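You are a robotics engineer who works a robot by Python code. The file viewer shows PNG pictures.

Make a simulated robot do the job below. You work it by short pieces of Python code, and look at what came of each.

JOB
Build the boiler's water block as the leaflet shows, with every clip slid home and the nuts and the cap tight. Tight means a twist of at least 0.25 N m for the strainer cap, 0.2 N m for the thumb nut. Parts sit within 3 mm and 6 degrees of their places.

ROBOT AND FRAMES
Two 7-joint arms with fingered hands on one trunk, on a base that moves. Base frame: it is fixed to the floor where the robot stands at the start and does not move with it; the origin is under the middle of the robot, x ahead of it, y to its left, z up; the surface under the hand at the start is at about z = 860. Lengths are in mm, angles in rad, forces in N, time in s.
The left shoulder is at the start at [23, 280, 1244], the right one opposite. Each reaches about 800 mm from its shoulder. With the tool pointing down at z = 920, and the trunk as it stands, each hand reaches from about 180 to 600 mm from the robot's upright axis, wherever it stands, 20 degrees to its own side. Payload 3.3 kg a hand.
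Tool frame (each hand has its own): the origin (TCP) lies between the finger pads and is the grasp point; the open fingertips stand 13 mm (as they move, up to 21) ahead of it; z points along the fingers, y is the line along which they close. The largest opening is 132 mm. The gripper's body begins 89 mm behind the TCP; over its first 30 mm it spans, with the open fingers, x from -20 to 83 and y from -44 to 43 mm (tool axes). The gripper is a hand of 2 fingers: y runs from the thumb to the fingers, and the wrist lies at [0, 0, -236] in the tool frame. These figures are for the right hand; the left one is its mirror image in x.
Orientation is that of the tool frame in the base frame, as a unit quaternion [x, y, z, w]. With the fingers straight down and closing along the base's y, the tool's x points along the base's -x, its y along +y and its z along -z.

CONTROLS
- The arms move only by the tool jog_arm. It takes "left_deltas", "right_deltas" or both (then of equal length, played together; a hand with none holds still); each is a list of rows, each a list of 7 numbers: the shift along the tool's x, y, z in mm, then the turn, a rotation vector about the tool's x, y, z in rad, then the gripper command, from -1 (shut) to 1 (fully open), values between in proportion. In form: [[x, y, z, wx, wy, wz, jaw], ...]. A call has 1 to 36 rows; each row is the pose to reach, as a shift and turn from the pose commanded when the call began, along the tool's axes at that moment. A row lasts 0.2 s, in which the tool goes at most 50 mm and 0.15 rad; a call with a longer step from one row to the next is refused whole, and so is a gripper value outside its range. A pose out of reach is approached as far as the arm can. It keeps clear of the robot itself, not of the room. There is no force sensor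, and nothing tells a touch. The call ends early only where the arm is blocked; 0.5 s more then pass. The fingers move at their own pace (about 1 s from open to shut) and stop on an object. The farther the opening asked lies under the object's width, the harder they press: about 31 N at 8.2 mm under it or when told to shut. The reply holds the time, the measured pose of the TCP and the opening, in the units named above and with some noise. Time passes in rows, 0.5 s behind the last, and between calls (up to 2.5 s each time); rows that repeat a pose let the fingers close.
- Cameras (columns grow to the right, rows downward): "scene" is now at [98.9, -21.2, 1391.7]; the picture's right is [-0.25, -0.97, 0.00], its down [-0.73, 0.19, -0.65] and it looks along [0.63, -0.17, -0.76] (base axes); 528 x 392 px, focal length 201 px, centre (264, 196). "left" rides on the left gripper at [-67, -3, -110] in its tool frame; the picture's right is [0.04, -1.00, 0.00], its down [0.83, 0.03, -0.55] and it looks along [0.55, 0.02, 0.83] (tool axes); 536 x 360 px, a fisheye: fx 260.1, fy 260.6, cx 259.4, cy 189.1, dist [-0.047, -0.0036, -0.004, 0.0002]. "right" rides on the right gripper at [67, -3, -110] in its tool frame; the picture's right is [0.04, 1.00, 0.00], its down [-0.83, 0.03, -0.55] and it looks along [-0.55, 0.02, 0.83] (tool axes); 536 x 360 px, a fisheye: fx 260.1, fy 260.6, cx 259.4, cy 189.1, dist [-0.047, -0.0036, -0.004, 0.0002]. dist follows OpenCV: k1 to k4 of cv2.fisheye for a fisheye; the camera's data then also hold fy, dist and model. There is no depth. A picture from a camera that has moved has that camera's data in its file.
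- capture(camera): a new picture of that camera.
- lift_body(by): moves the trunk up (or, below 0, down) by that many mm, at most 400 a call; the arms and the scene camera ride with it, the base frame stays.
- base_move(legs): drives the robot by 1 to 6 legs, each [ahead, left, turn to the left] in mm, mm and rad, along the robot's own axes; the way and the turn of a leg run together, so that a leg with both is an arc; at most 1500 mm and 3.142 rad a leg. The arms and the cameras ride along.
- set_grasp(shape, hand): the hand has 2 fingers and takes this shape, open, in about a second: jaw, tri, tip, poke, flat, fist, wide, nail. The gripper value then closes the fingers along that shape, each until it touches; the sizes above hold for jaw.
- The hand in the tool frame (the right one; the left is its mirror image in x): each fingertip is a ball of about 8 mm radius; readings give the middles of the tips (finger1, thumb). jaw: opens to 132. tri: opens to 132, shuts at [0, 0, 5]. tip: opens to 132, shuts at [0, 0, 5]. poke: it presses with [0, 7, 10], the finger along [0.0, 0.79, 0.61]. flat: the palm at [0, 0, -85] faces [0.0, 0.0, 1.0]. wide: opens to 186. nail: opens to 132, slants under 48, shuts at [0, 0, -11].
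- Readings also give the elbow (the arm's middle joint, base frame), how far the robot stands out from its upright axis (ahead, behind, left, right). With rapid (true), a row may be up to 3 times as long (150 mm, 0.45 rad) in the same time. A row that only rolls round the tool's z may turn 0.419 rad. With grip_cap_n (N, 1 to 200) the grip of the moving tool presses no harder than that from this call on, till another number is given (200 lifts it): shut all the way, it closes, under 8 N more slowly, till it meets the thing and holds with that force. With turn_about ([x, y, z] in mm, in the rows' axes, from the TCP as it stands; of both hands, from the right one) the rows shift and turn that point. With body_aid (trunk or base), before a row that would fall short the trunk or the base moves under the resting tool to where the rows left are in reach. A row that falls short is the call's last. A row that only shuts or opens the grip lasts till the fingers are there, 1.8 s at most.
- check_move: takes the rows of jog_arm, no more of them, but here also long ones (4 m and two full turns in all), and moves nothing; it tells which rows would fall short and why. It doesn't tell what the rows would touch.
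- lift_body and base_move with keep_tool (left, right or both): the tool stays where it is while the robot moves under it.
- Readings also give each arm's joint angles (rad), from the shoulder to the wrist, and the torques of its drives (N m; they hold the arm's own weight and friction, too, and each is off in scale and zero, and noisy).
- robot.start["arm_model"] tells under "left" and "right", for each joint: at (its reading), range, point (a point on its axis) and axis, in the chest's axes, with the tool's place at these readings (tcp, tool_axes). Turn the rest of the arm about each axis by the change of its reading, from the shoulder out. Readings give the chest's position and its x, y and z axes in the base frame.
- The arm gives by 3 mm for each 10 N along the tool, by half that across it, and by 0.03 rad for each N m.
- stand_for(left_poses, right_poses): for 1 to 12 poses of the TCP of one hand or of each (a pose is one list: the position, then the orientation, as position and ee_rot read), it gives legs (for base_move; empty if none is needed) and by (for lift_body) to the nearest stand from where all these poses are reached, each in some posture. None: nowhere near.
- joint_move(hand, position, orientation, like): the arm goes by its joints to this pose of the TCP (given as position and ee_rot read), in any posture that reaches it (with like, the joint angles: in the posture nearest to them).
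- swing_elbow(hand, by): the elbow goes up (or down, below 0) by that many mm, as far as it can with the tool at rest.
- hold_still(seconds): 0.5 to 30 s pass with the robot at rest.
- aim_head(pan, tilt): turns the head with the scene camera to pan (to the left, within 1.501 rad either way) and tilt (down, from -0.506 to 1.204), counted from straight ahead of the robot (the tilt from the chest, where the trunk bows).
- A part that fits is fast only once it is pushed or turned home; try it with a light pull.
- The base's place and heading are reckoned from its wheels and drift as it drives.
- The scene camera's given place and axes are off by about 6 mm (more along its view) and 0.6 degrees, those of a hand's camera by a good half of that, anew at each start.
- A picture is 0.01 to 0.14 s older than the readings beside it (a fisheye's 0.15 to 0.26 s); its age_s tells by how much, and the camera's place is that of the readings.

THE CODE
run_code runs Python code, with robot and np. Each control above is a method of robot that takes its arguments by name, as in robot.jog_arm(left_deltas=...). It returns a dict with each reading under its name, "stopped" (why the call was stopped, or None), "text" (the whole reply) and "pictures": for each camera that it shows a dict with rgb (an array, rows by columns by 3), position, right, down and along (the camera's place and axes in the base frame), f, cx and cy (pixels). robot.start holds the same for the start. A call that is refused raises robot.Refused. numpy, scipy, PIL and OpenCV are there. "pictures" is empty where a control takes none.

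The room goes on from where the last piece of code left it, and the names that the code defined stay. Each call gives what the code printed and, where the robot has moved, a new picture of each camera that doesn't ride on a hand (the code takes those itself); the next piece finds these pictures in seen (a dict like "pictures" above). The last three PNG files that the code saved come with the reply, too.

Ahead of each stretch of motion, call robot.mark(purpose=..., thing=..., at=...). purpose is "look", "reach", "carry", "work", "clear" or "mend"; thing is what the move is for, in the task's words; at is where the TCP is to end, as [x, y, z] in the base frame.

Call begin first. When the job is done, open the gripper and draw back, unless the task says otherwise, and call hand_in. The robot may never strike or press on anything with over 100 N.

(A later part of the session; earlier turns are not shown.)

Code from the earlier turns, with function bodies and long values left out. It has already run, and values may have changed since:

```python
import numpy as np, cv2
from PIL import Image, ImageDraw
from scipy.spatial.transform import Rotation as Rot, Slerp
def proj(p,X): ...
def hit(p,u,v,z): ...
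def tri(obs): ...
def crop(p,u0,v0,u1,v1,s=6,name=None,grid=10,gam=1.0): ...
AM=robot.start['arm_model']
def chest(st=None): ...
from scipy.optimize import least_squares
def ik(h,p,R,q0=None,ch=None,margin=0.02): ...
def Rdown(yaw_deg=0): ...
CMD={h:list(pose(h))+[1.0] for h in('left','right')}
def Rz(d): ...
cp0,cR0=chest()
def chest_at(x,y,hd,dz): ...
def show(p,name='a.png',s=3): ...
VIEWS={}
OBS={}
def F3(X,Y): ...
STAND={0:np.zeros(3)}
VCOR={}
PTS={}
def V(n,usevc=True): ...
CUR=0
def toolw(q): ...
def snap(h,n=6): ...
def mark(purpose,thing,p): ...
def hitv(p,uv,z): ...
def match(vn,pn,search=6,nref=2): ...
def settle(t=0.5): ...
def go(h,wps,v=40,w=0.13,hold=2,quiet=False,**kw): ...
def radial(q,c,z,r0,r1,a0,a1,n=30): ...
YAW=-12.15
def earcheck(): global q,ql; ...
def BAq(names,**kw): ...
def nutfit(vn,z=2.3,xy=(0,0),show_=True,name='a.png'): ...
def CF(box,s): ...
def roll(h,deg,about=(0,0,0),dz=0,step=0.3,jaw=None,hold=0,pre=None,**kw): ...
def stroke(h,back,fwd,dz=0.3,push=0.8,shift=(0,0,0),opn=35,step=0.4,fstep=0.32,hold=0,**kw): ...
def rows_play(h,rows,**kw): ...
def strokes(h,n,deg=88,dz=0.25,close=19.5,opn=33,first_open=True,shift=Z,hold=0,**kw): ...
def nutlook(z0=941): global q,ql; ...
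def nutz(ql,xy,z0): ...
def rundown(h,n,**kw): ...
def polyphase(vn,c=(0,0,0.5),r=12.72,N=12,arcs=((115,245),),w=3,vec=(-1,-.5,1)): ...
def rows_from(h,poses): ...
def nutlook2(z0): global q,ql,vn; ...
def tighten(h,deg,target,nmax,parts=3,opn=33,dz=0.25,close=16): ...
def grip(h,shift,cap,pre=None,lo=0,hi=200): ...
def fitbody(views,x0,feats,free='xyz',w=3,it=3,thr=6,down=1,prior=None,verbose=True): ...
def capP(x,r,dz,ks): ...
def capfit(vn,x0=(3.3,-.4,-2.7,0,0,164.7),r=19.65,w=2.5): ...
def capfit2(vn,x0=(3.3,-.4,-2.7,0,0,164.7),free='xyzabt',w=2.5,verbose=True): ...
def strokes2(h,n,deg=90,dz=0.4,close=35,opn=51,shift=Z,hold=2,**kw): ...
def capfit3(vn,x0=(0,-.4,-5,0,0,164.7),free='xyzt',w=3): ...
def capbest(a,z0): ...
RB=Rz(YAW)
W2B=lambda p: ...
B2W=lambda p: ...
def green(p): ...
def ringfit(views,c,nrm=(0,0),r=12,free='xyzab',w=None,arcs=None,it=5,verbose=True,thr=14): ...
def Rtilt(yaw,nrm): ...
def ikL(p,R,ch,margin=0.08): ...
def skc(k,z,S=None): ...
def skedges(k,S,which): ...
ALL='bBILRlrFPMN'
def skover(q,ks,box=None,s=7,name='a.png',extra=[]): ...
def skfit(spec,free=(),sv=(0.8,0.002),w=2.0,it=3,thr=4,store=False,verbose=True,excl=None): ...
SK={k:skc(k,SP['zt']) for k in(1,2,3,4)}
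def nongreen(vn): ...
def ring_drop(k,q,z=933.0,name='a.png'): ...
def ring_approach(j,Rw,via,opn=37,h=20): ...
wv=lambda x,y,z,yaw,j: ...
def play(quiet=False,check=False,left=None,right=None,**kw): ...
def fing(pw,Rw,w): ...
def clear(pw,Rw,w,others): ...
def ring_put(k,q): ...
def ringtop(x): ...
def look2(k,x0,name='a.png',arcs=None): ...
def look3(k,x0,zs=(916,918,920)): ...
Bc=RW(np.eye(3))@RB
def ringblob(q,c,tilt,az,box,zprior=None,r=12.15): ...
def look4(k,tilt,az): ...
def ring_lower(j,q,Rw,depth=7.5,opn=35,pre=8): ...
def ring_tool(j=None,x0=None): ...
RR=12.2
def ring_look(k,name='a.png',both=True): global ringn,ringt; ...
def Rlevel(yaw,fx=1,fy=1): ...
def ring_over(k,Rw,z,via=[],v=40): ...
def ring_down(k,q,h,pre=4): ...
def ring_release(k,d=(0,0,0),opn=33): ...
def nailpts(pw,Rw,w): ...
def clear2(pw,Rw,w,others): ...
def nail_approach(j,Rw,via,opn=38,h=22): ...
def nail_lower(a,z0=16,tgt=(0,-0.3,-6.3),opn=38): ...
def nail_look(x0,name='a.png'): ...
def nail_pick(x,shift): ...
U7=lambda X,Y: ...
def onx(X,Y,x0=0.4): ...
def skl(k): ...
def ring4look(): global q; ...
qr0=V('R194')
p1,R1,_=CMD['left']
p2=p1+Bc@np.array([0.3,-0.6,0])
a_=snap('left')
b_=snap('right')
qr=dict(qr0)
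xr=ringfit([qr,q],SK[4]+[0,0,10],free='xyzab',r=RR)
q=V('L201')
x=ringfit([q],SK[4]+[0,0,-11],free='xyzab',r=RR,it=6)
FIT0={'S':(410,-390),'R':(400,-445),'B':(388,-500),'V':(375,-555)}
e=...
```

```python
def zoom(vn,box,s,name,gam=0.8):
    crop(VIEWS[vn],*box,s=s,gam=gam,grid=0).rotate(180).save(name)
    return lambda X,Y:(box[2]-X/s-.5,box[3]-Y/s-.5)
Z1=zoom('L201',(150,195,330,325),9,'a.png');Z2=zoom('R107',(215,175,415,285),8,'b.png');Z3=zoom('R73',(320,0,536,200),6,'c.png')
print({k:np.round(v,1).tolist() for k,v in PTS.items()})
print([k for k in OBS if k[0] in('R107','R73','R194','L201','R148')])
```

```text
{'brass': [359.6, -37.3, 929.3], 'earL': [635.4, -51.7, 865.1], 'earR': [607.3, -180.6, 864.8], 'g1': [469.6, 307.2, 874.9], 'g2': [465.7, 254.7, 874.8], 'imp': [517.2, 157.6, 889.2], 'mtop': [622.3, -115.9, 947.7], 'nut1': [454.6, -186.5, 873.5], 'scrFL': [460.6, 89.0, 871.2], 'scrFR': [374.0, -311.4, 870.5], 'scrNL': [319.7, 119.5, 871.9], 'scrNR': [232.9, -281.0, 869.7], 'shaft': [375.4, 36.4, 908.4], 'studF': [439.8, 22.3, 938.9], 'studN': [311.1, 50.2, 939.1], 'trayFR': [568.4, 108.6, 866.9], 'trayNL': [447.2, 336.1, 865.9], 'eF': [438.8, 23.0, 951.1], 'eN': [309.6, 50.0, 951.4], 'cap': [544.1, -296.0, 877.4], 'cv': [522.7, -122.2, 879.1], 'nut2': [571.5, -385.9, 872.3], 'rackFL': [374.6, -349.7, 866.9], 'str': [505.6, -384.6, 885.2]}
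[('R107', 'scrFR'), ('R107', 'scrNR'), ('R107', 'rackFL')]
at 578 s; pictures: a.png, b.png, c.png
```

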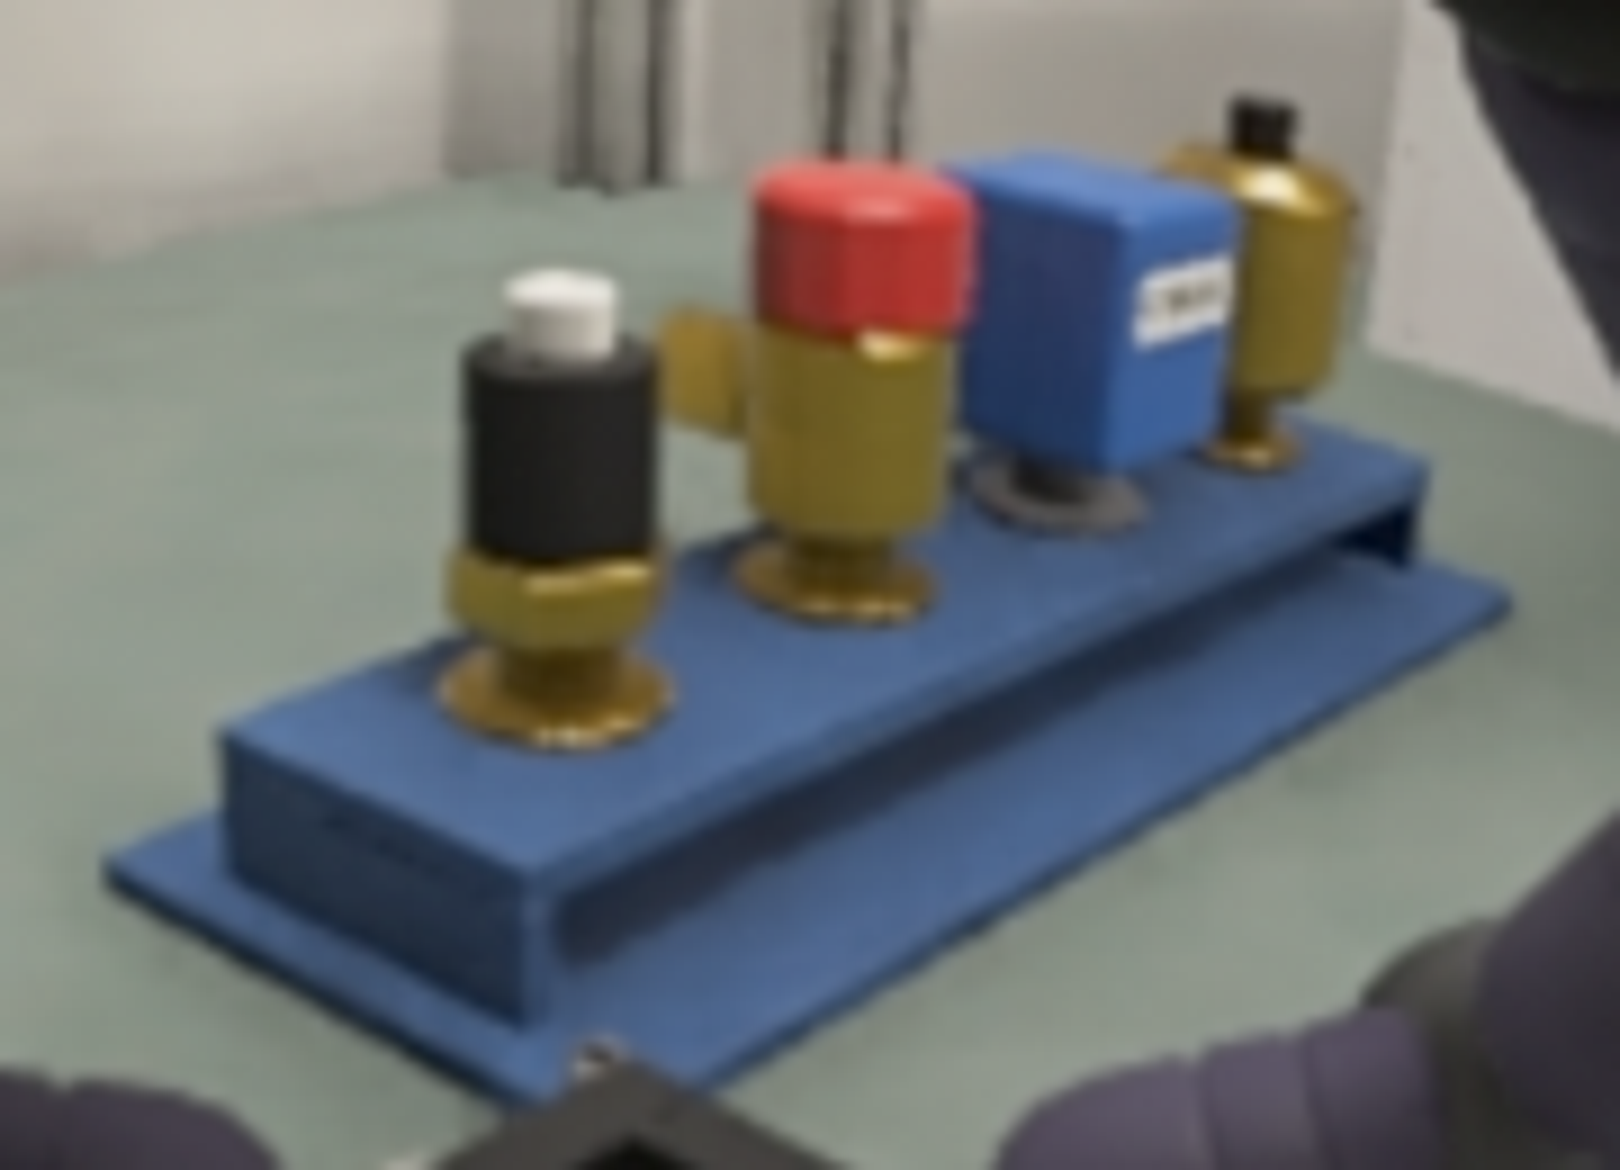

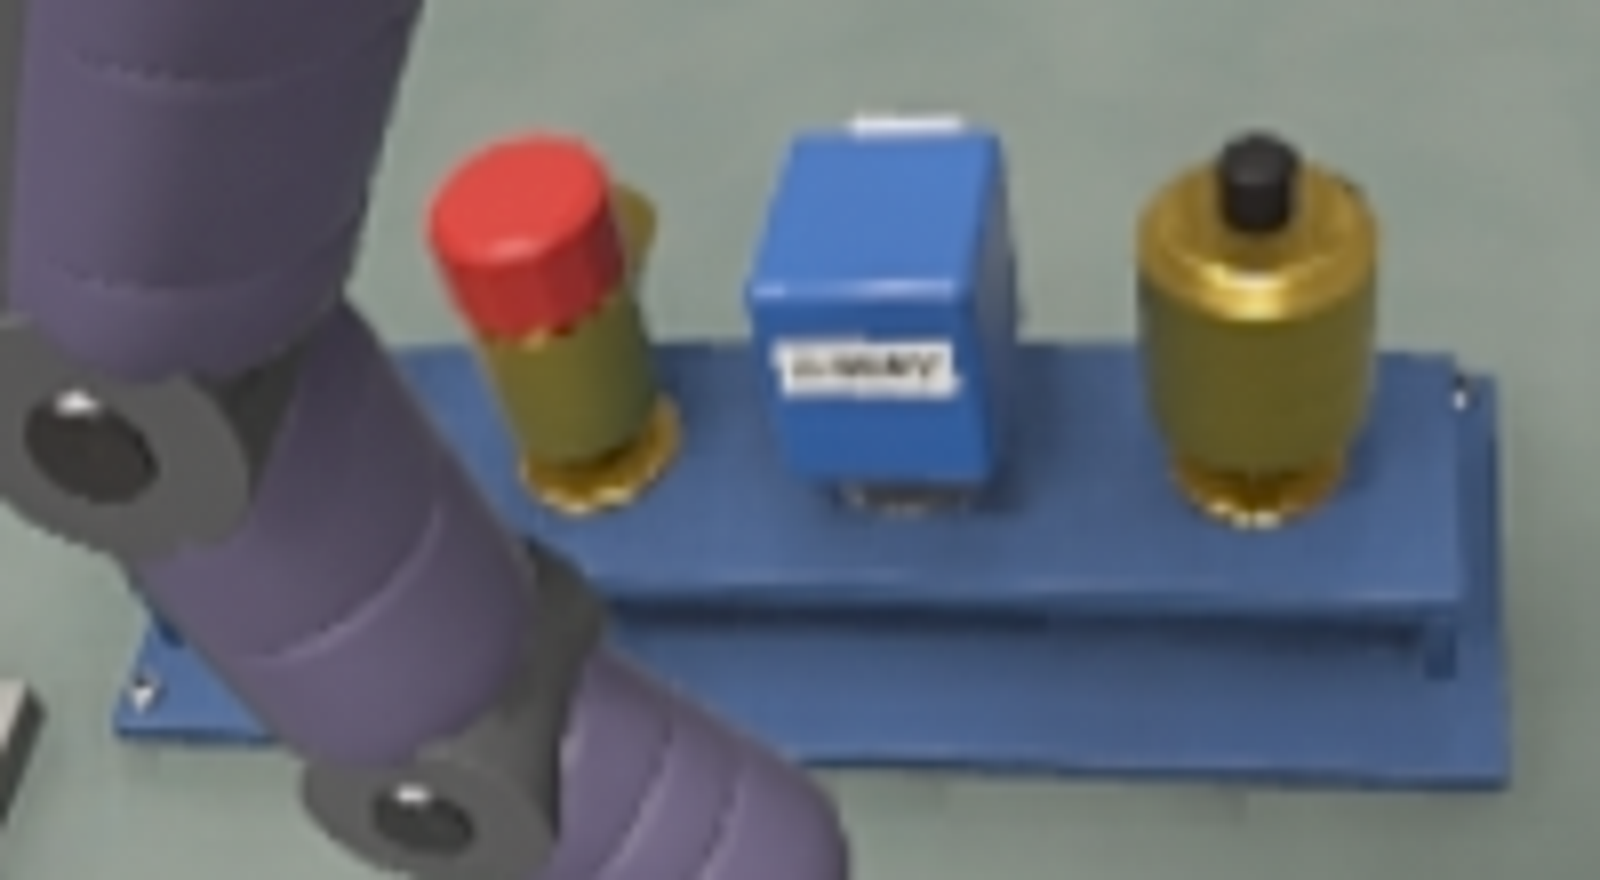

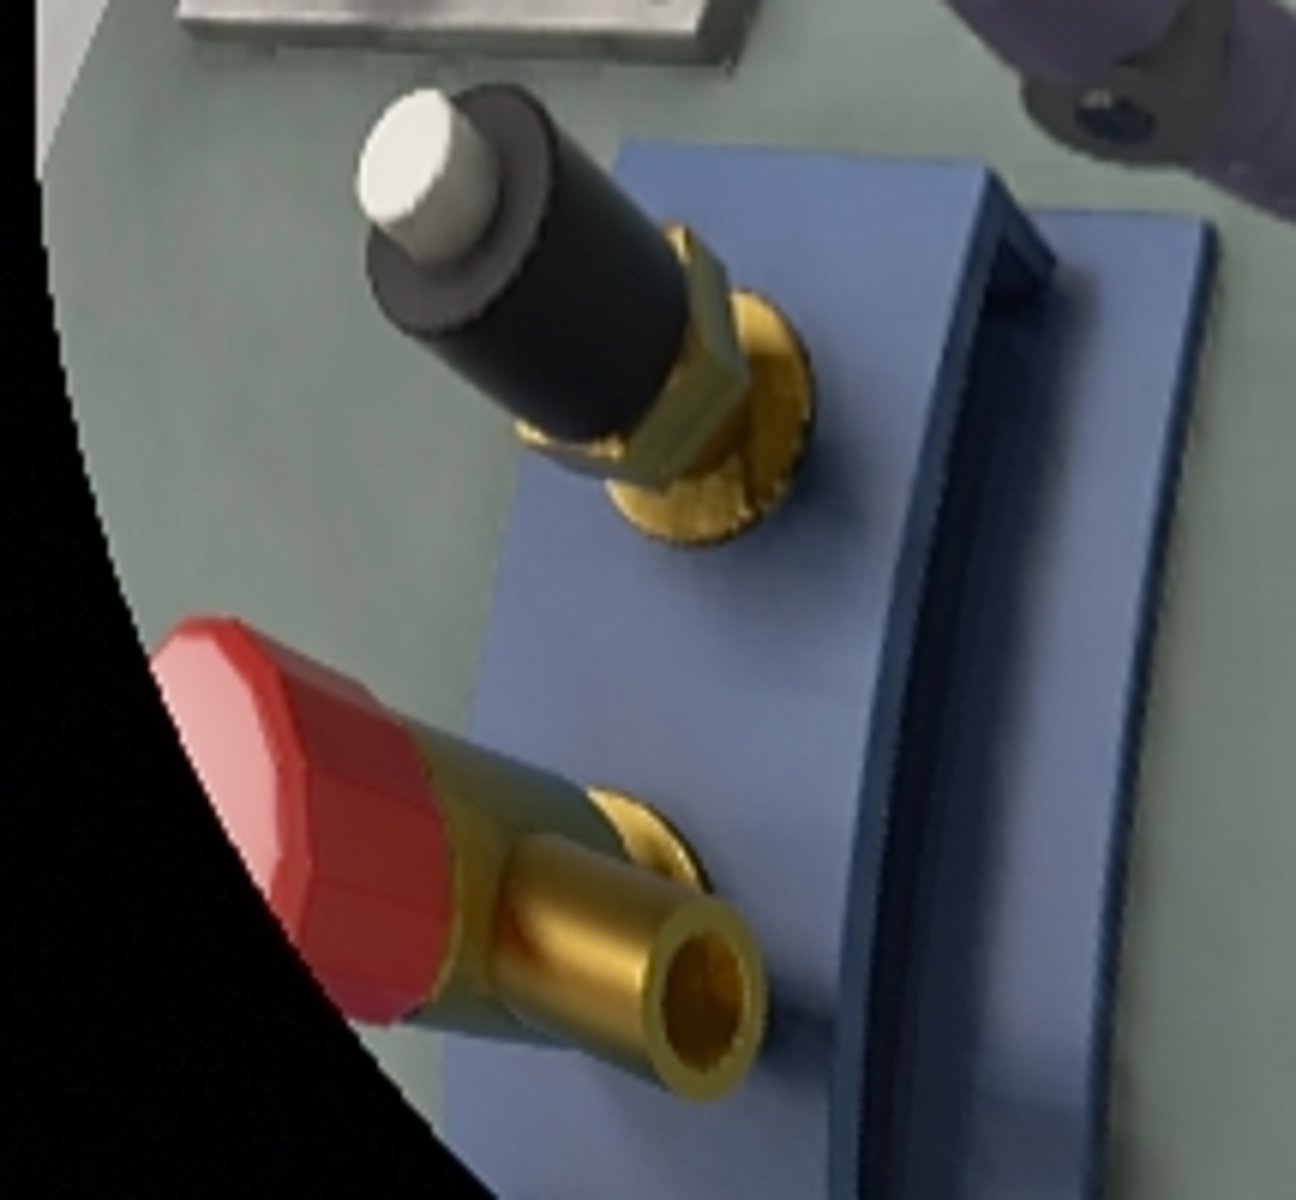

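```python
PK={'L201':(Z1,dict(rtFL=(222,730),rtNL=(535,872),rtNR=(1428,462),rbFL=(105,862),rbNR=(1512,597),rackFL=(600,1052),Stop=(562,288),Sfl=(557,688),Rtop=(865,183),Rfl=(836,578),Bfl=(1060,492),BNL=(1125,205),BNR=(1243,195),Vtop=(1264,103),Vfl=(1250,447),scrNR=None)),
'R107':(Z2,dict(Rtop=(520,195),Rfl=(602,442),BNL=(752,288),BNR=(966,288),Vtop=(1259,160),Vfl=(1260,452),rtNR=(1461,598),rbNR=(1507,776),rackFL=(142,690))),
'R73':(Z3,dict(Stop=(405,158),Sfl=(710,415),rtNL=(622,141),rtFL=(990,165),rbFL=(1205,218)))}
ob={}
for vn,(Z,d) in PK.items():
    for n,u in d.items():
        if u: ob[(vn,n)]=Z(*u)
ob[('L201','scrNR')]=F3(1205,780);ob[('R73','scrFR')]=F3(332,461);ob[('R73','scrNR')]=F3(103,464);ob[('R73','cap')]=None;ob.pop(('R73','cap'))
ob[('R107','scrFR')]=OBS[('R107','scrFR')];ob[('R107','scrNR')]=OBS[('R107','scrNR')]
def miniBA(ob,fixed,sv):
    vs=sorted({k[0] for k in ob});ns=[n for n in sorted({k[1] for k in ob}) if n not in fixed and sum(k[1]==n for k in ob)>1]
    base={v:V(v) for v in vs}
    X0=np.array([tri([(base[v],*ob[(v,n)]) for v in vs if (v,n) in ob])[0] if 0 else triq([(base[v],ob[(v,n)]) for v in vs if (v,n) in ob]) for n in ns])
    def cams(x): return {v:addcor(base[v],x[6*i:6*i+6]) for i,v in enumerate(vs)}
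    def f(x):
        C=cams(x);X=dict(zip(ns,x[6*len(vs):].reshape(-1,3)));X.update({n:PTS[n] for n in fixed})
        r=[(proj(C[v],np.array([X[n]]))[0]-u)/0.4 for (v,n),u in ob.items() if n in X]
        return np.r_[np.concatenate(r),np.concatenate([x[6*i:6*i+6]/np.repeat(sv[v],3) for i,v in enumerate(vs)])]
    s=least_squares(f,np.r_[np.zeros(6*len(vs)),X0.ravel()],loss='soft_l1',x_scale=np.r_[np.tile([1,1,1,.003,.003,.003],len(vs)),np.ones(X0.size)])
    keys=[k for k in ob if k[1] in ns or k[1] in fixed];e=np.linalg.norm(s.fun[:2*len(keys)].reshape(-1,2),axis=1)*0.4
    print('med',np.median(e).round(2),[(k,round(v,1)) for k,v in zip(keys,e) if v>0.8])
    for i,v in enumerate(vs): print(v,s.x[6*i:6*i+3].round(1),(s.x[6*i+3:6*i+6]*1000).round(1))
    return cams(s.x),dict(zip(ns,s.x[6*len(vs):].reshape(-1,3)))
def addcor(p,c):
    q=dict(p);q['position']=p['position']+c[:3];R=Rot.from_rotvec(c[3:]).as_matrix()
    for k in('right','down','along'): q[k]=R@p[k]
    return q
def rayd(p,u):
    z=p['position'][2]-100;d=hit(p,*u,z)-p['position'];d=d/np.linalg.norm(d);return d if d@p['along']>0 else -d
def triq(L):
    A=np.zeros((3,3));b=np.zeros(3)
    for p,u in L:
        d=rayd(p,u);M=np.eye(3)-np.outer(d,d);A+=M;b+=M@p['position']
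    return np.linalg.solve(A,b)
CC,XX=miniBA(ob,['scrFR','scrNR'],{'L201':(0.7,0.003),'R107':(2,0.004),'R73':(1.5,0.004)})
for n,X in XX.items(): print(n,X.round(1),(X@RB).round(1))
```

```text
med 0.14 [(('L201', 'Vfl'), np.float64(1.4)), (('R107', 'Vfl'), np.float64(1.6))]
L201 [-0.3  0.4 -0.5] [2.  1.2 1.9]
R107 [-0.6 -0.5  0.6] [ 0.5 -0.4 -1.3]
R73 [-0.7 -1.  -1. ] [-2.7 -1.5  1. ]
BNL [ 369.3 -481.5  941.3] [ 462.3 -393.   941.3]
BNR [ 360.9 -512.   941.5] [ 460.6 -424.6  941.5]
Rfl [ 394.8 -445.7  888.1] [ 479.8 -352.6  888.1]
Rtop [ 394.  -445.9  945.8] [ 479.  -352.9  945.8]
Sfl [ 406.8 -390.4  888.1] [ 479.9 -296.   888.1]
Stop [ 406.2 -390.4  940.2] [ 479.2 -296.2  940.2]
Vfl [ 366.7 -554.7  889.7] [ 475.2 -465.1  889.7]
Vtop [ 370.4 -555.   950.6] [ 478.9 -464.6  950.6]
rackFL [ 375.3 -349.8  867.2] [ 440.5 -263.   867.2]
rbFL [ 457.1 -360.6  863.3] [ 522.8 -256.3  863.3]
rbNR [ 318.8 -586.5  862.4] [ 435.1 -506.3  862.4]
rtFL [ 438.5 -363.6  885.5] [ 505.2 -263.1  885.5]
rtNL [ 385.7 -352.5  885.4] [ 451.3 -263.5  885.4]
rtNR [ 338.1 -581.4  885.5] [ 452.9 -497.2  885.5]
at 578 s; pictures: none, as the robot has not moved
```

```python
CA=zoom('L169',(85,55,190,180),9,'a.png');CD=zoom('R52',(100,95,185,180),11,'b.png');CBz=zoom('R73',(295,210,370,285),12,'c.png')
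for vn,pts in{'L169':[(1102,624),(1295,634),(1118,880),(1275,877),(1153,733),(1254,733)],'R52':[(1132,755),(1270,733),(1113,579),(1212,570),(1152,671),(1218,662)],'R73':[(554,322),(664,294),(579,412),(667,392),(588,352),(641,340)]}.items():
    print(vn,[hit(V(vn),*F3(*u),863).round(1)[:2].tolist() for u in pts])
print([hit(V('R52'),*F3(*u),863).round(1)[:2].tolist() for u in[(843,353),(976,372),(880,264),(968,274)]])
```

```text
L169 [[532.8, 59.4], [537.8, 24.8], [493.5, 49.5], [497.0, 24.3], [516.5, 48.5], [519.3, 31.4]]
R52 [[603.5, -445.2], [631.7, -465.9], [630.4, -414.2], [652.4, -429.4], [620.7, -435.4], [634.7, -445.3]]
R73 [[440.4, -261.0], [476.2, -256.9], [450.6, -301.6], [475.9, -299.6], [452.4, -277.9], [468.7, -276.7]]
[[625.4, -323.2], [648.9, -349.8], [658.2, -299.9], [676.6, -319.2]]
at 578 s; pictures: a.png, b.png, c.png
```

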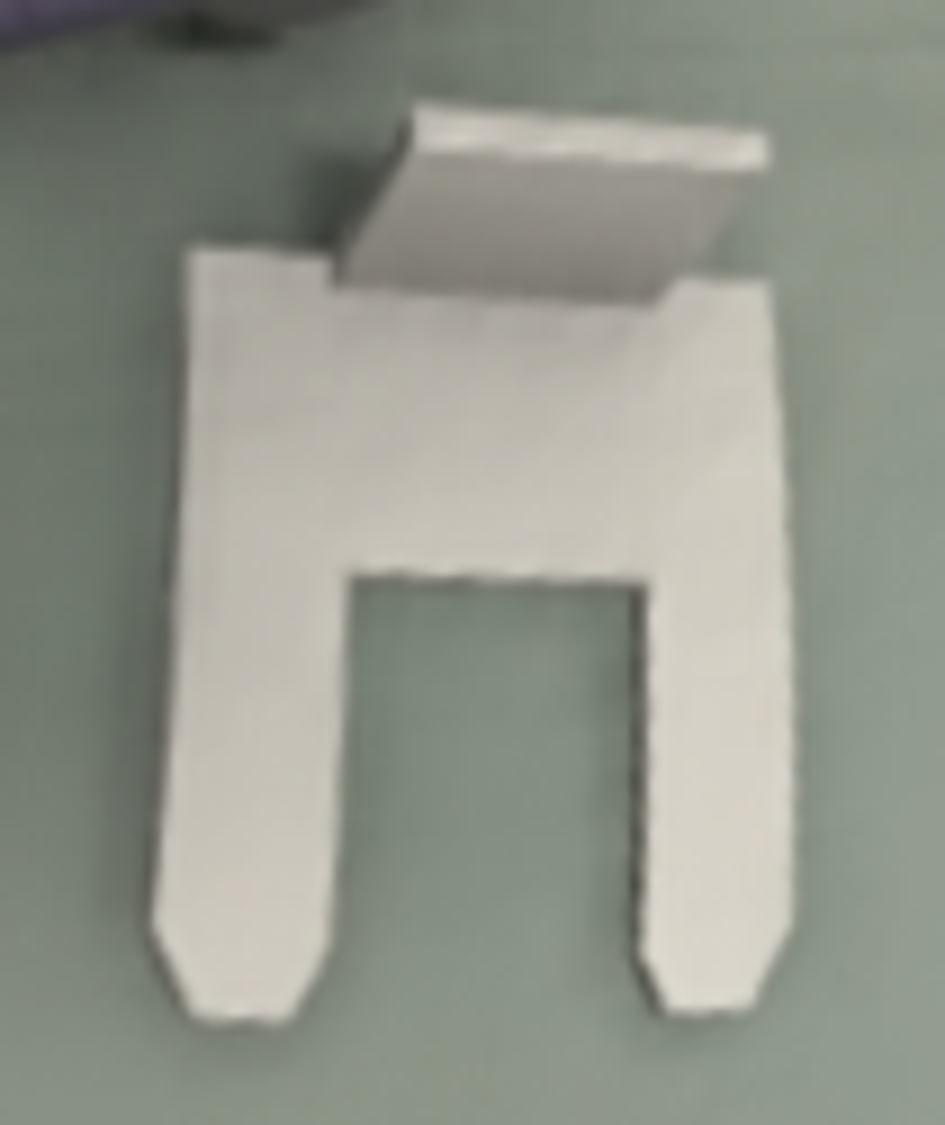

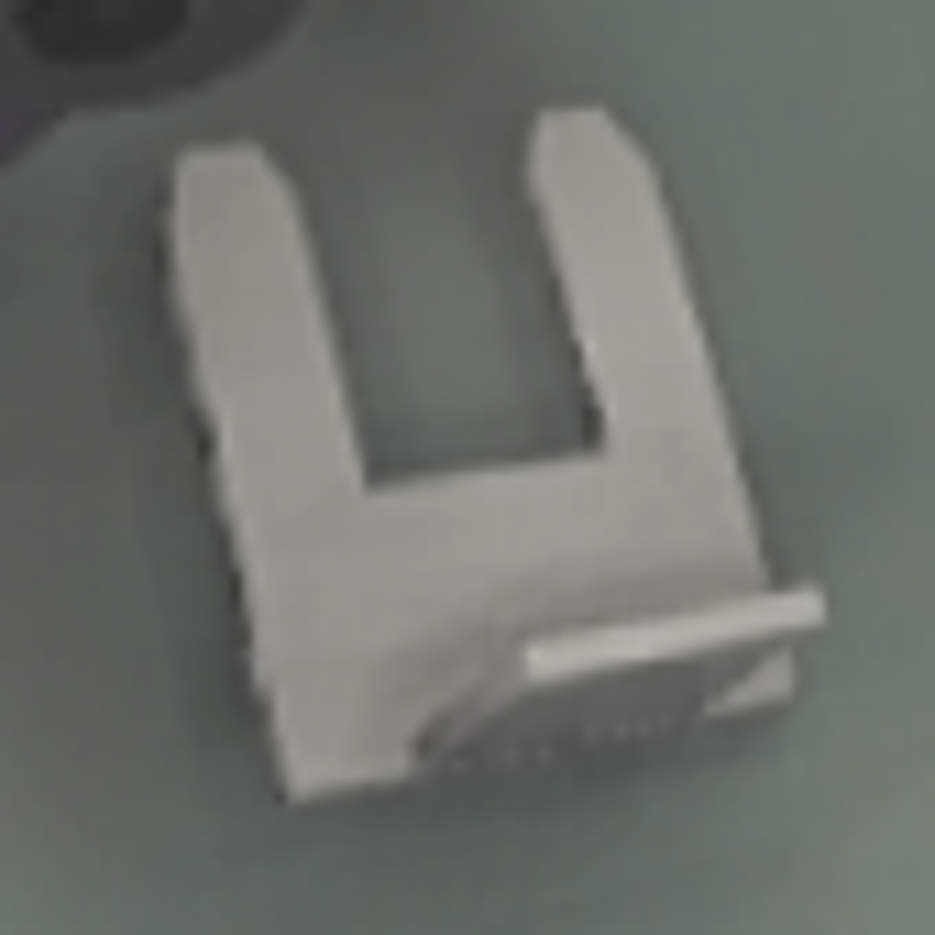

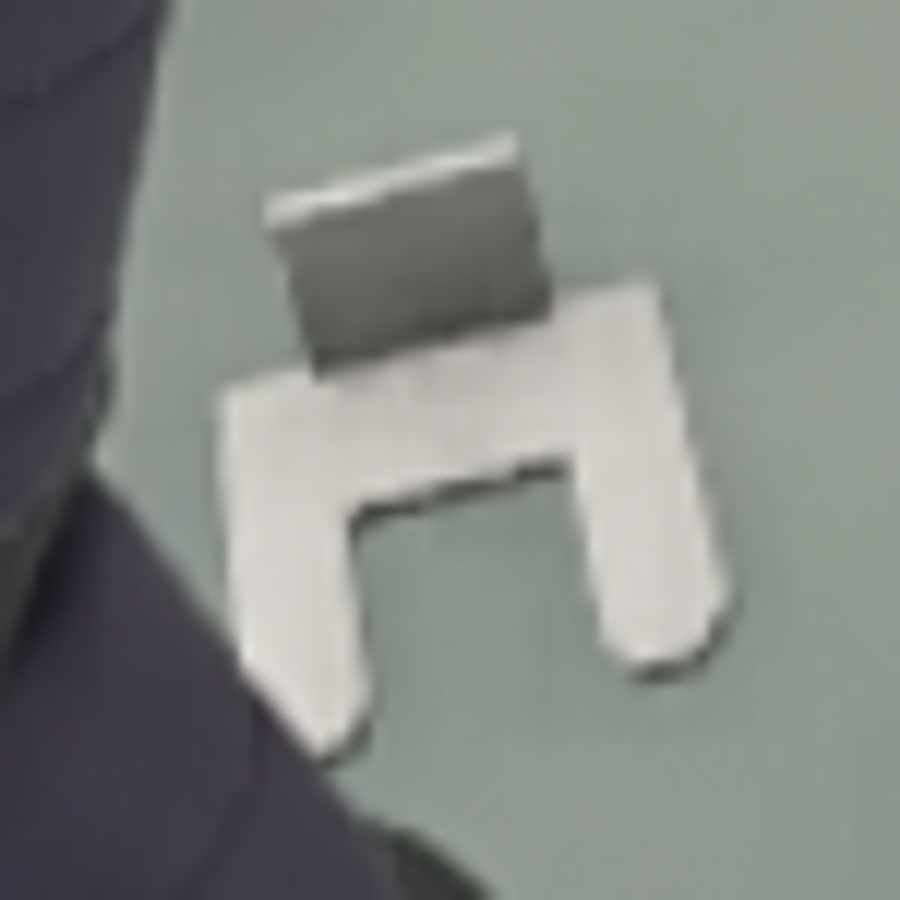

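```python
def cpt(n,s,S):
    W,g,b,L,L1,c,t,T,H=S
    return dict(rear=(0,s*W,0),gap=(b,s*g,0),ch=(L1,s*W,0),tipo=(L,s*(W-c),0),tipi=(L,s*(g+c),0),tb=(t,s*T,0),tr=(0,s*T,H),tf=(t,s*T,H))[n]
CP={'A':('L169',CA,[('rear',-1,188,247),('rear',1,768,281),('gap',-1,347,577),('gap',1,650,581),('ch',-1,152,925),('ch',1,793,925),('tipo',-1,195,1020),('tipi',-1,288,1020),('tipi',1,667,1012),('tipo',1,755,1008),('tb',-1,335,288),('tb',1,660,302),('tr',-1,415,102),('tr',1,768,130),('tf',-1,412,147),('tf',1,768,170)]),
'D':('R52',CD,[('rear',1,292,800),('rear',-1,792,690),('gap',1,367,490),('gap',-1,607,448),('tipo',1,180,152),('tipi',1,255,143),('tipi',-1,540,112),('tipo',-1,602,106),('tf',1,522,648),('tf',-1,815,585),('tr',1,530,685),('tr',-1,828,620)]),
'B':('R73',CBz,[('rear',-1,220,388),('rear',1,655,280),('gap',-1,348,510),('gap',1,572,452),('tb',-1,315,382),('tb',1,552,318),('tf',-1,268,225),('tf',1,518,160),('tr',-1,265,198),('tr',1,514,133)]),
'C':('R52',F3,[('rear',1,843,353),('rear',-1,976,372),('tf',1,876,308),('tf',-1,951,316),('tipo',1,870,263),('tipo',-1,978,275)])}
def f(x):
    S=x[12:];r=[]
    for i,k in enumerate('ADBC'):
        vn,Z,L=CP[k];X=np.array([cpt(n,s,S) for n,s,_,_ in L])@Rz(x[3*i+2]).T+[x[3*i],x[3*i+1],862.7]
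        r.append((proj(CC[vn] if vn in CC else V(vn),X)-np.array([Z(a,b) for _,_,a,b in L])).ravel()*(0.3 if k=='C' else 1))
    return np.concatenate(r)
s=least_squares(f,[535,42,187,617,-455,54,458,-259,275,637,-336,41,17.7,8.7,17,41,37,2,2.5,10.2,17],loss='soft_l1')
print(s.x[:12].reshape(4,3).round(1),dict(zip('W g b L L1 c t T H'.split(),s.x[12:].round(2))),np.abs(s.fun).mean())
CL={k:s.x[3*i:3*i+3].copy() for i,k in enumerate('ADBC')};CS=s.x[12:].copy()
```

```text
[[ 535.8   42.1  187.6]
 [ 618.  -455.5   56.1]
 [ 457.2 -261.9  277.4]
 [ 637.1 -336.3   41.8]] {'W': np.float64(17.52), 'g': np.float64(8.52), 'b': np.float64(17.85), 'L': np.float64(40.89), 'L1': np.float64(36.39), 'c': np.float64(2.01), 't': np.float64(2.11), 'T': np.float64(9.75), 'H': np.float64(16.34)} 0.2338699076737784
at 578 s; pictures: none, as the robot has not moved
```

```python
ims=[]
Pb=RB@np.array([479.3,-409,925])
for vn in VIEWS:
    qq=V(vn)
    try: uv=proj(qq,Pb[None])[0]
    except: continue
    d=Pb-qq['position'];H,W=qq['rgb'].shape[:2]
    if 20<uv[0]<W-20 and 12<uv[1]<H-12 and d@qq['along']>0 and np.linalg.norm(d)<620 and (-d@RB)[0]>-120: print(vn,uv.round(),(-d@RB).round())
for vn in('R0','R3','R100','L179'):
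    if vn in VIEWS:
        qq=V(vn);u=proj(qq,Pb[None])[0].astype(int)
        if 0<u[0]<536 and 0<u[1]<360: ims.append(crop(qq,max(0,u[0]-40),max(0,u[1]-30),min(536,u[0]+40),min(360,u[1]+30),s=10,gam=0.8,grid=0).rotate(180))
im=Image.new('RGB',(1600,1200))
for i,t in enumerate(ims): im.paste(t,((i%2)*800,(i//2)*600))
im.save('a.png')
crop(V('L182'),20,225,115,330,s=12,gam=0.9,grid=0).rotate(180).save('b.png')
crop(V('L168'),120,235,260,320,s=11,gam=0.8,grid=0).rotate(180).save('c.png')
```

```text
R0 [81. 79.] [-89. 259. 341.]
R3 [60. 35.] [ -9. 325. 342.]
R37 [ 71. 331.] [-108.  563.  125.]
R40 [ 79. 338.] [-106.  566.  124.]
R43 [ 79. 338.] [-105.  566.  124.]
R45 [ 72. 334.] [-107.  564.  121.]
at 578 s; pictures: a.png, b.png, c.png
```

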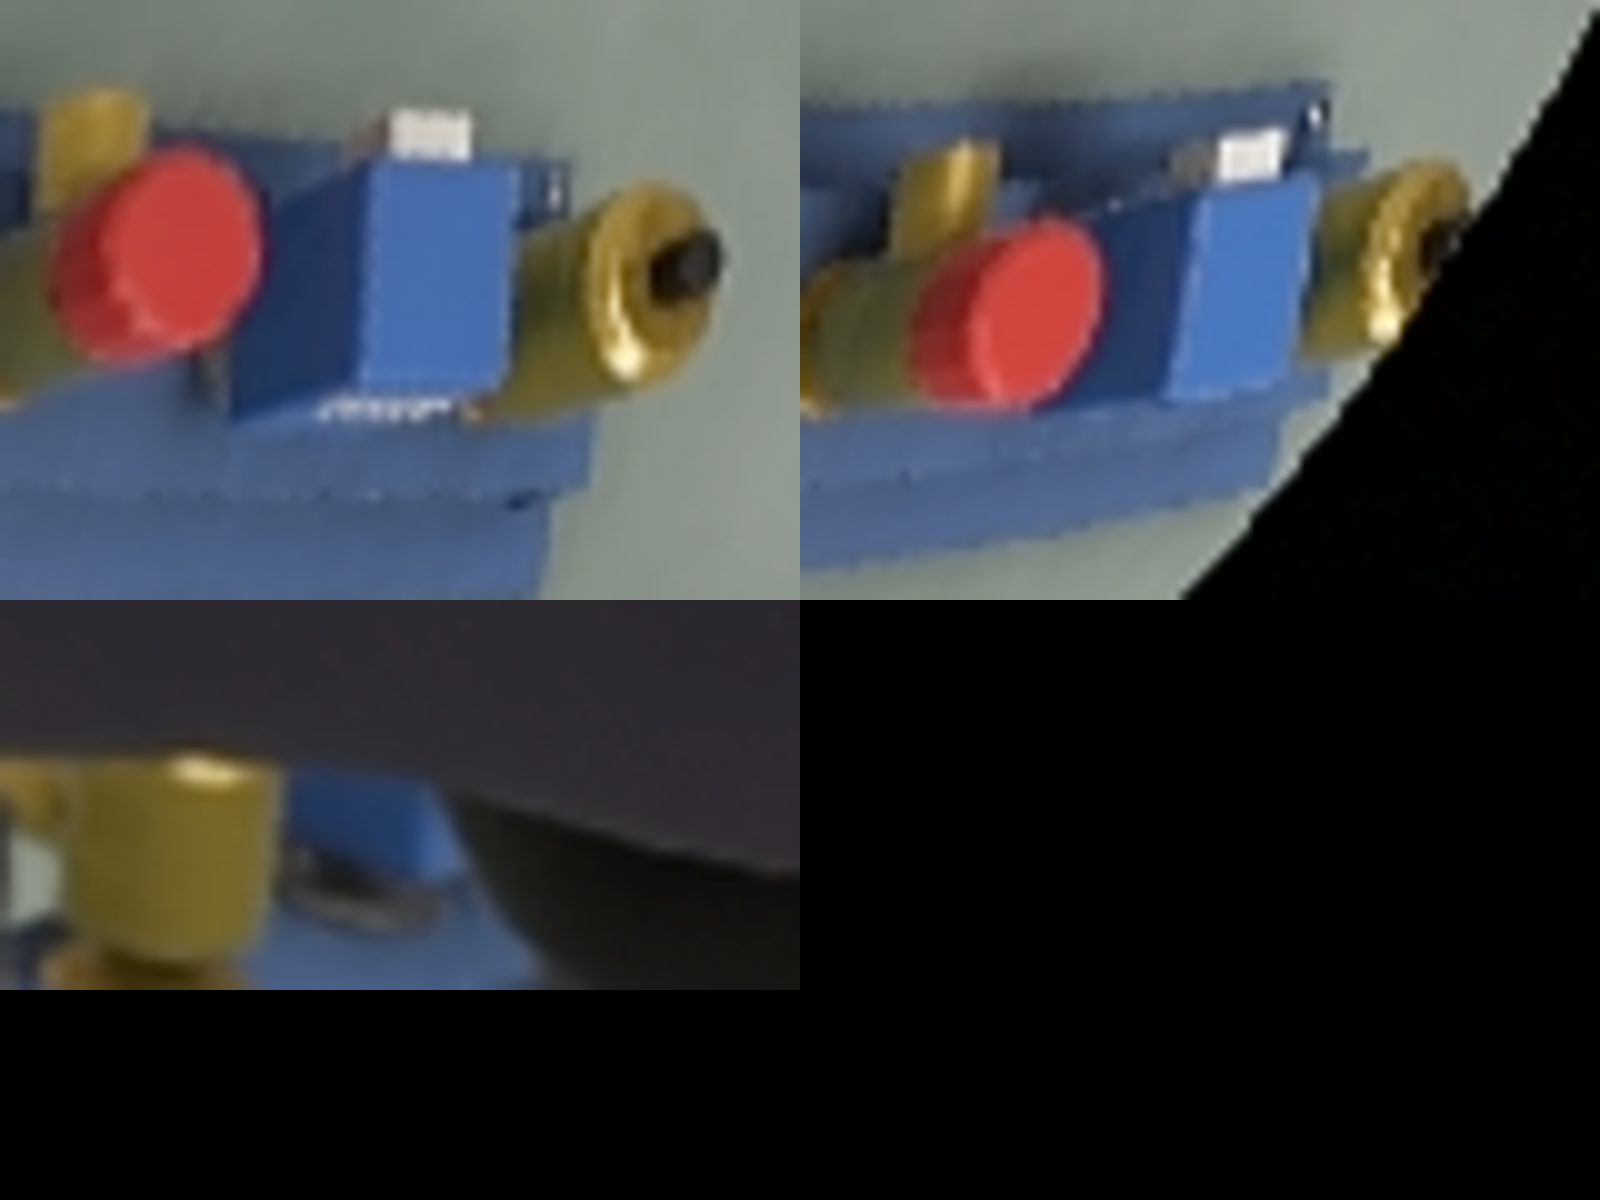

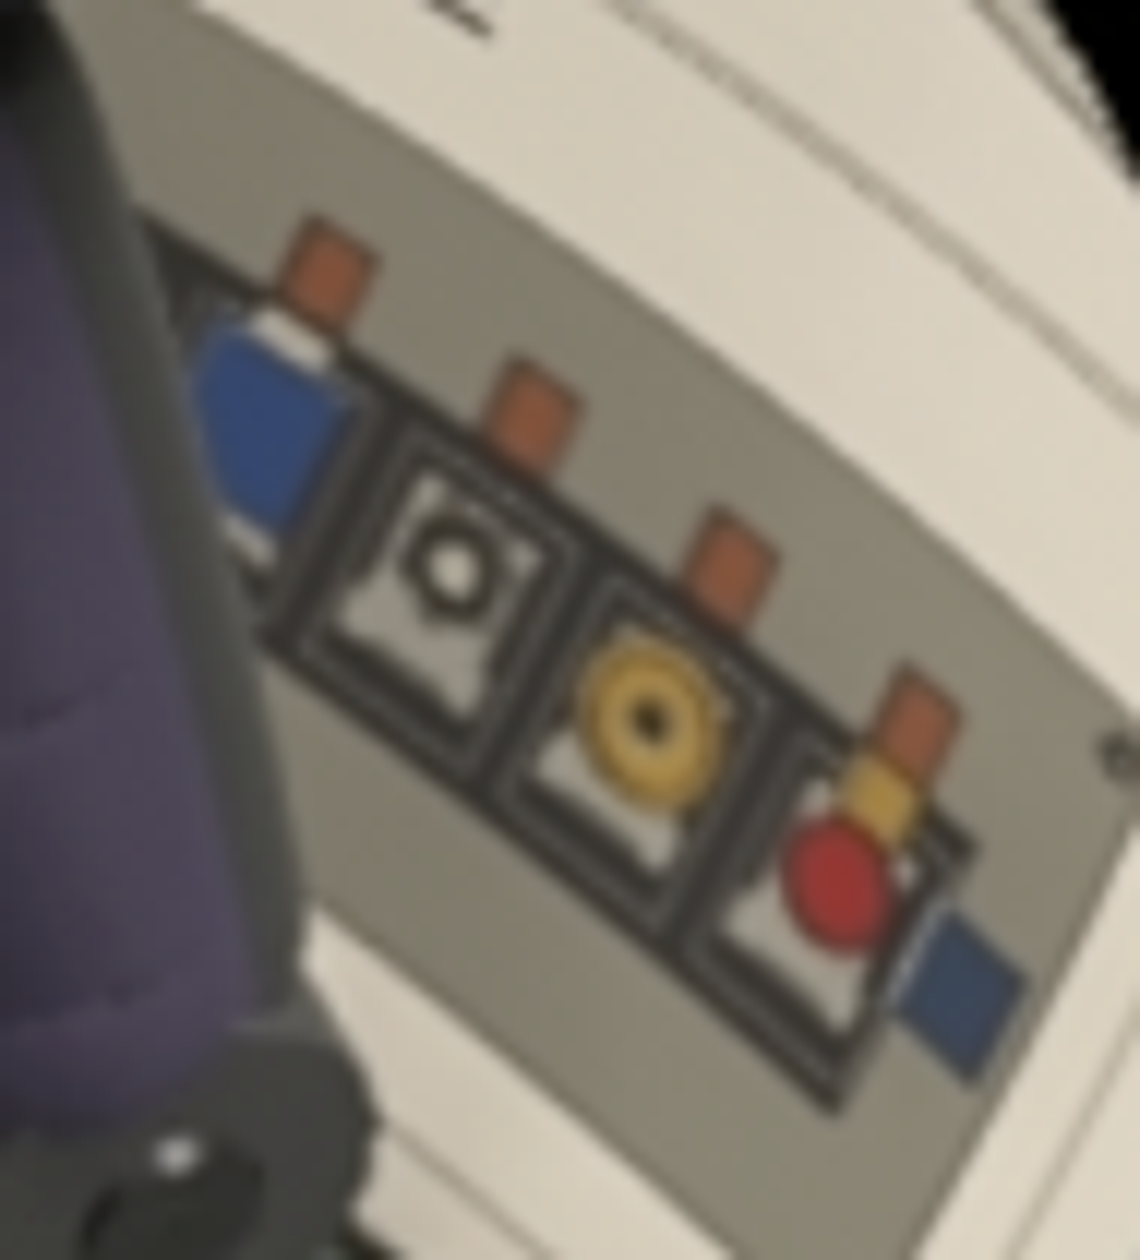

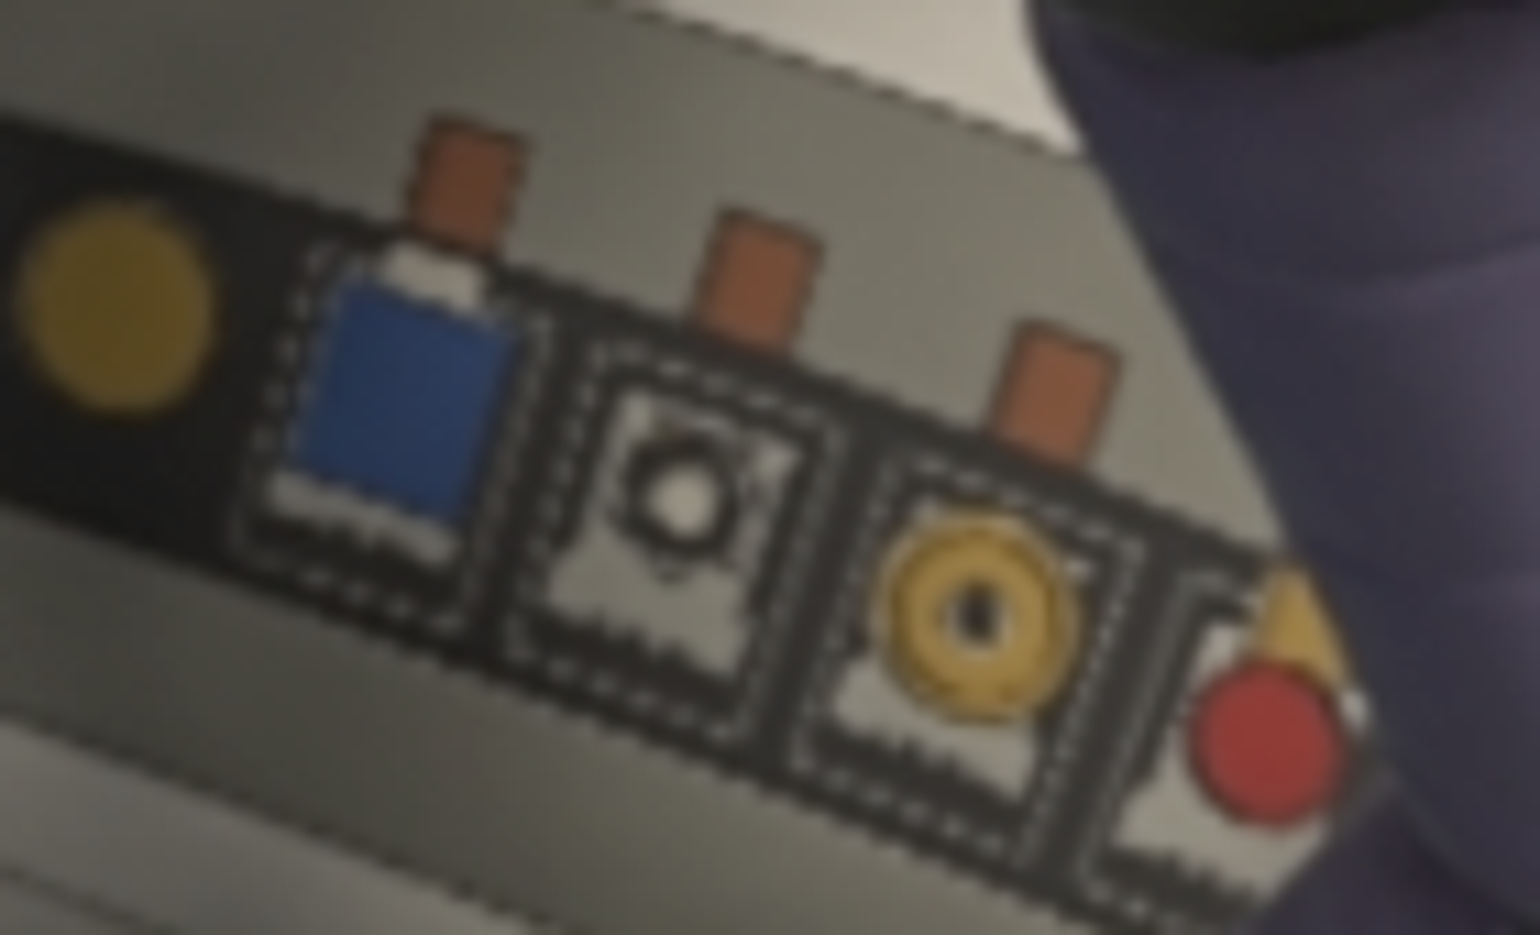

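```python
import time
FT={'S':RB@[479.5,-296.1,0],'R':RB@[479.4,-352.7,0],'B':RB@[479.3,-408.8,0],'V':RB@[479.2,-464.8,0]}
def Rclip(az,pitch=20,h='right',flip=False):
    d=Rz(az)@[1,0,0];ax=np.cross([0,0,1],d)
    yaw=az+(180 if (h=='left')!=flip else 0)
    return Rot.from_rotvec(-ax*np.radians(pitch)).as_matrix()@Rdown(yaw)
print(Rclip(0).round(2))
PF=[(FT[k]+[0,0,z],Rdown(y)) for k,y in(('V',-102),('S',-102),('B',-12)) for z in(935,1000)][::1]+[(np.r_[SK[k][:2],z],Rdown(y)) for k,y in((1,-12),(2,-102),(4,-102)) for z in(960,1015)]
PC={k:(np.r_[CL[k][:2],880],Rclip(CL[k][2])) for k in 'BCD'}
PS={k:(SK[k]+RB@[-57,0,13],Rclip(YAW)) for k in(1,2,4)}
rgR=np.array(AM['right']['range'])
def feas(h,P,ch,margin=0.1):
    E=[];q=np.array([1.6,0.5,-2.0,1.7,-1.0,0.2,0.])
    for p,R in P:
        best=1e9
        for q0 in(q,np.r_[q[:6],q[6]+2],np.r_[q[:6],q[6]-2]):
            s,e=ik(h,p,R,q0,ch,margin=margin)
            if e<best: best=e;qb=s
            if e<0.5: break
        if best<0.5: q=qb
        E.append(best)
    return np.array(E)
print(cp0,chest()[0],STAND[CUR]);t0=time.time()
for st in[(20,-100,-0.1,0),(20,-100,-0.1,120),(50,-130,0.1,0),(50,-130,0.1,120),(60,-150,0.2,60)]:
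    ch=chest_at(*st);print(st,feas('right',PF,ch).round(0),feas('right',list(PC.values()),ch).round(0),feas('right',list(PS.values()),ch).round(0),time.time()-t0)
```

```text
[[-0.94  0.    0.34]
 [ 0.    1.    0.  ]
 [-0.34  0.   -0.94]]
[   8.1    1.3 1243. ] [  55.7  -91.4 1363.5] [-1.501  0.915  0.003]
(20, -100, -0.1, 0) [0. 0. 0. 0. 0. 0. 4. 3. 0. 0. 0. 0.] [ 7. 18. 25.] [36. 16.  8.] 7.171038866043091
(20, -100, -0.1, 120) [0. 0. 0. 0. 0. 0. 8. 6. 0. 0. 0. 0.] [ 0. 43. 50.] [32. 16.  0.] 14.141342401504517
(50, -130, 0.1, 0) [ 0. 27. 27. 33.  0.  0.  0.  0.  0.  0.  0.  0.] [6. 0. 0.] [42. 27. 33.] 19.80121421813965
(50, -130, 0.1, 120) [ 0.  0.  1. 18.  0.  0.  0.  0.  0.  0.  0.  0.] [0. 0. 0.] [40. 29. 18.] 25.72206401824951
(60, -150, 0.2, 60) [  0.   0.  33.  46.   0.   0. 178. 157. 143. 123.  84.  68.] [14.  0.  0.] [47. 36. 41.] 31.757781982421875
at 578 s; pictures: none, as the robot has not moved
```

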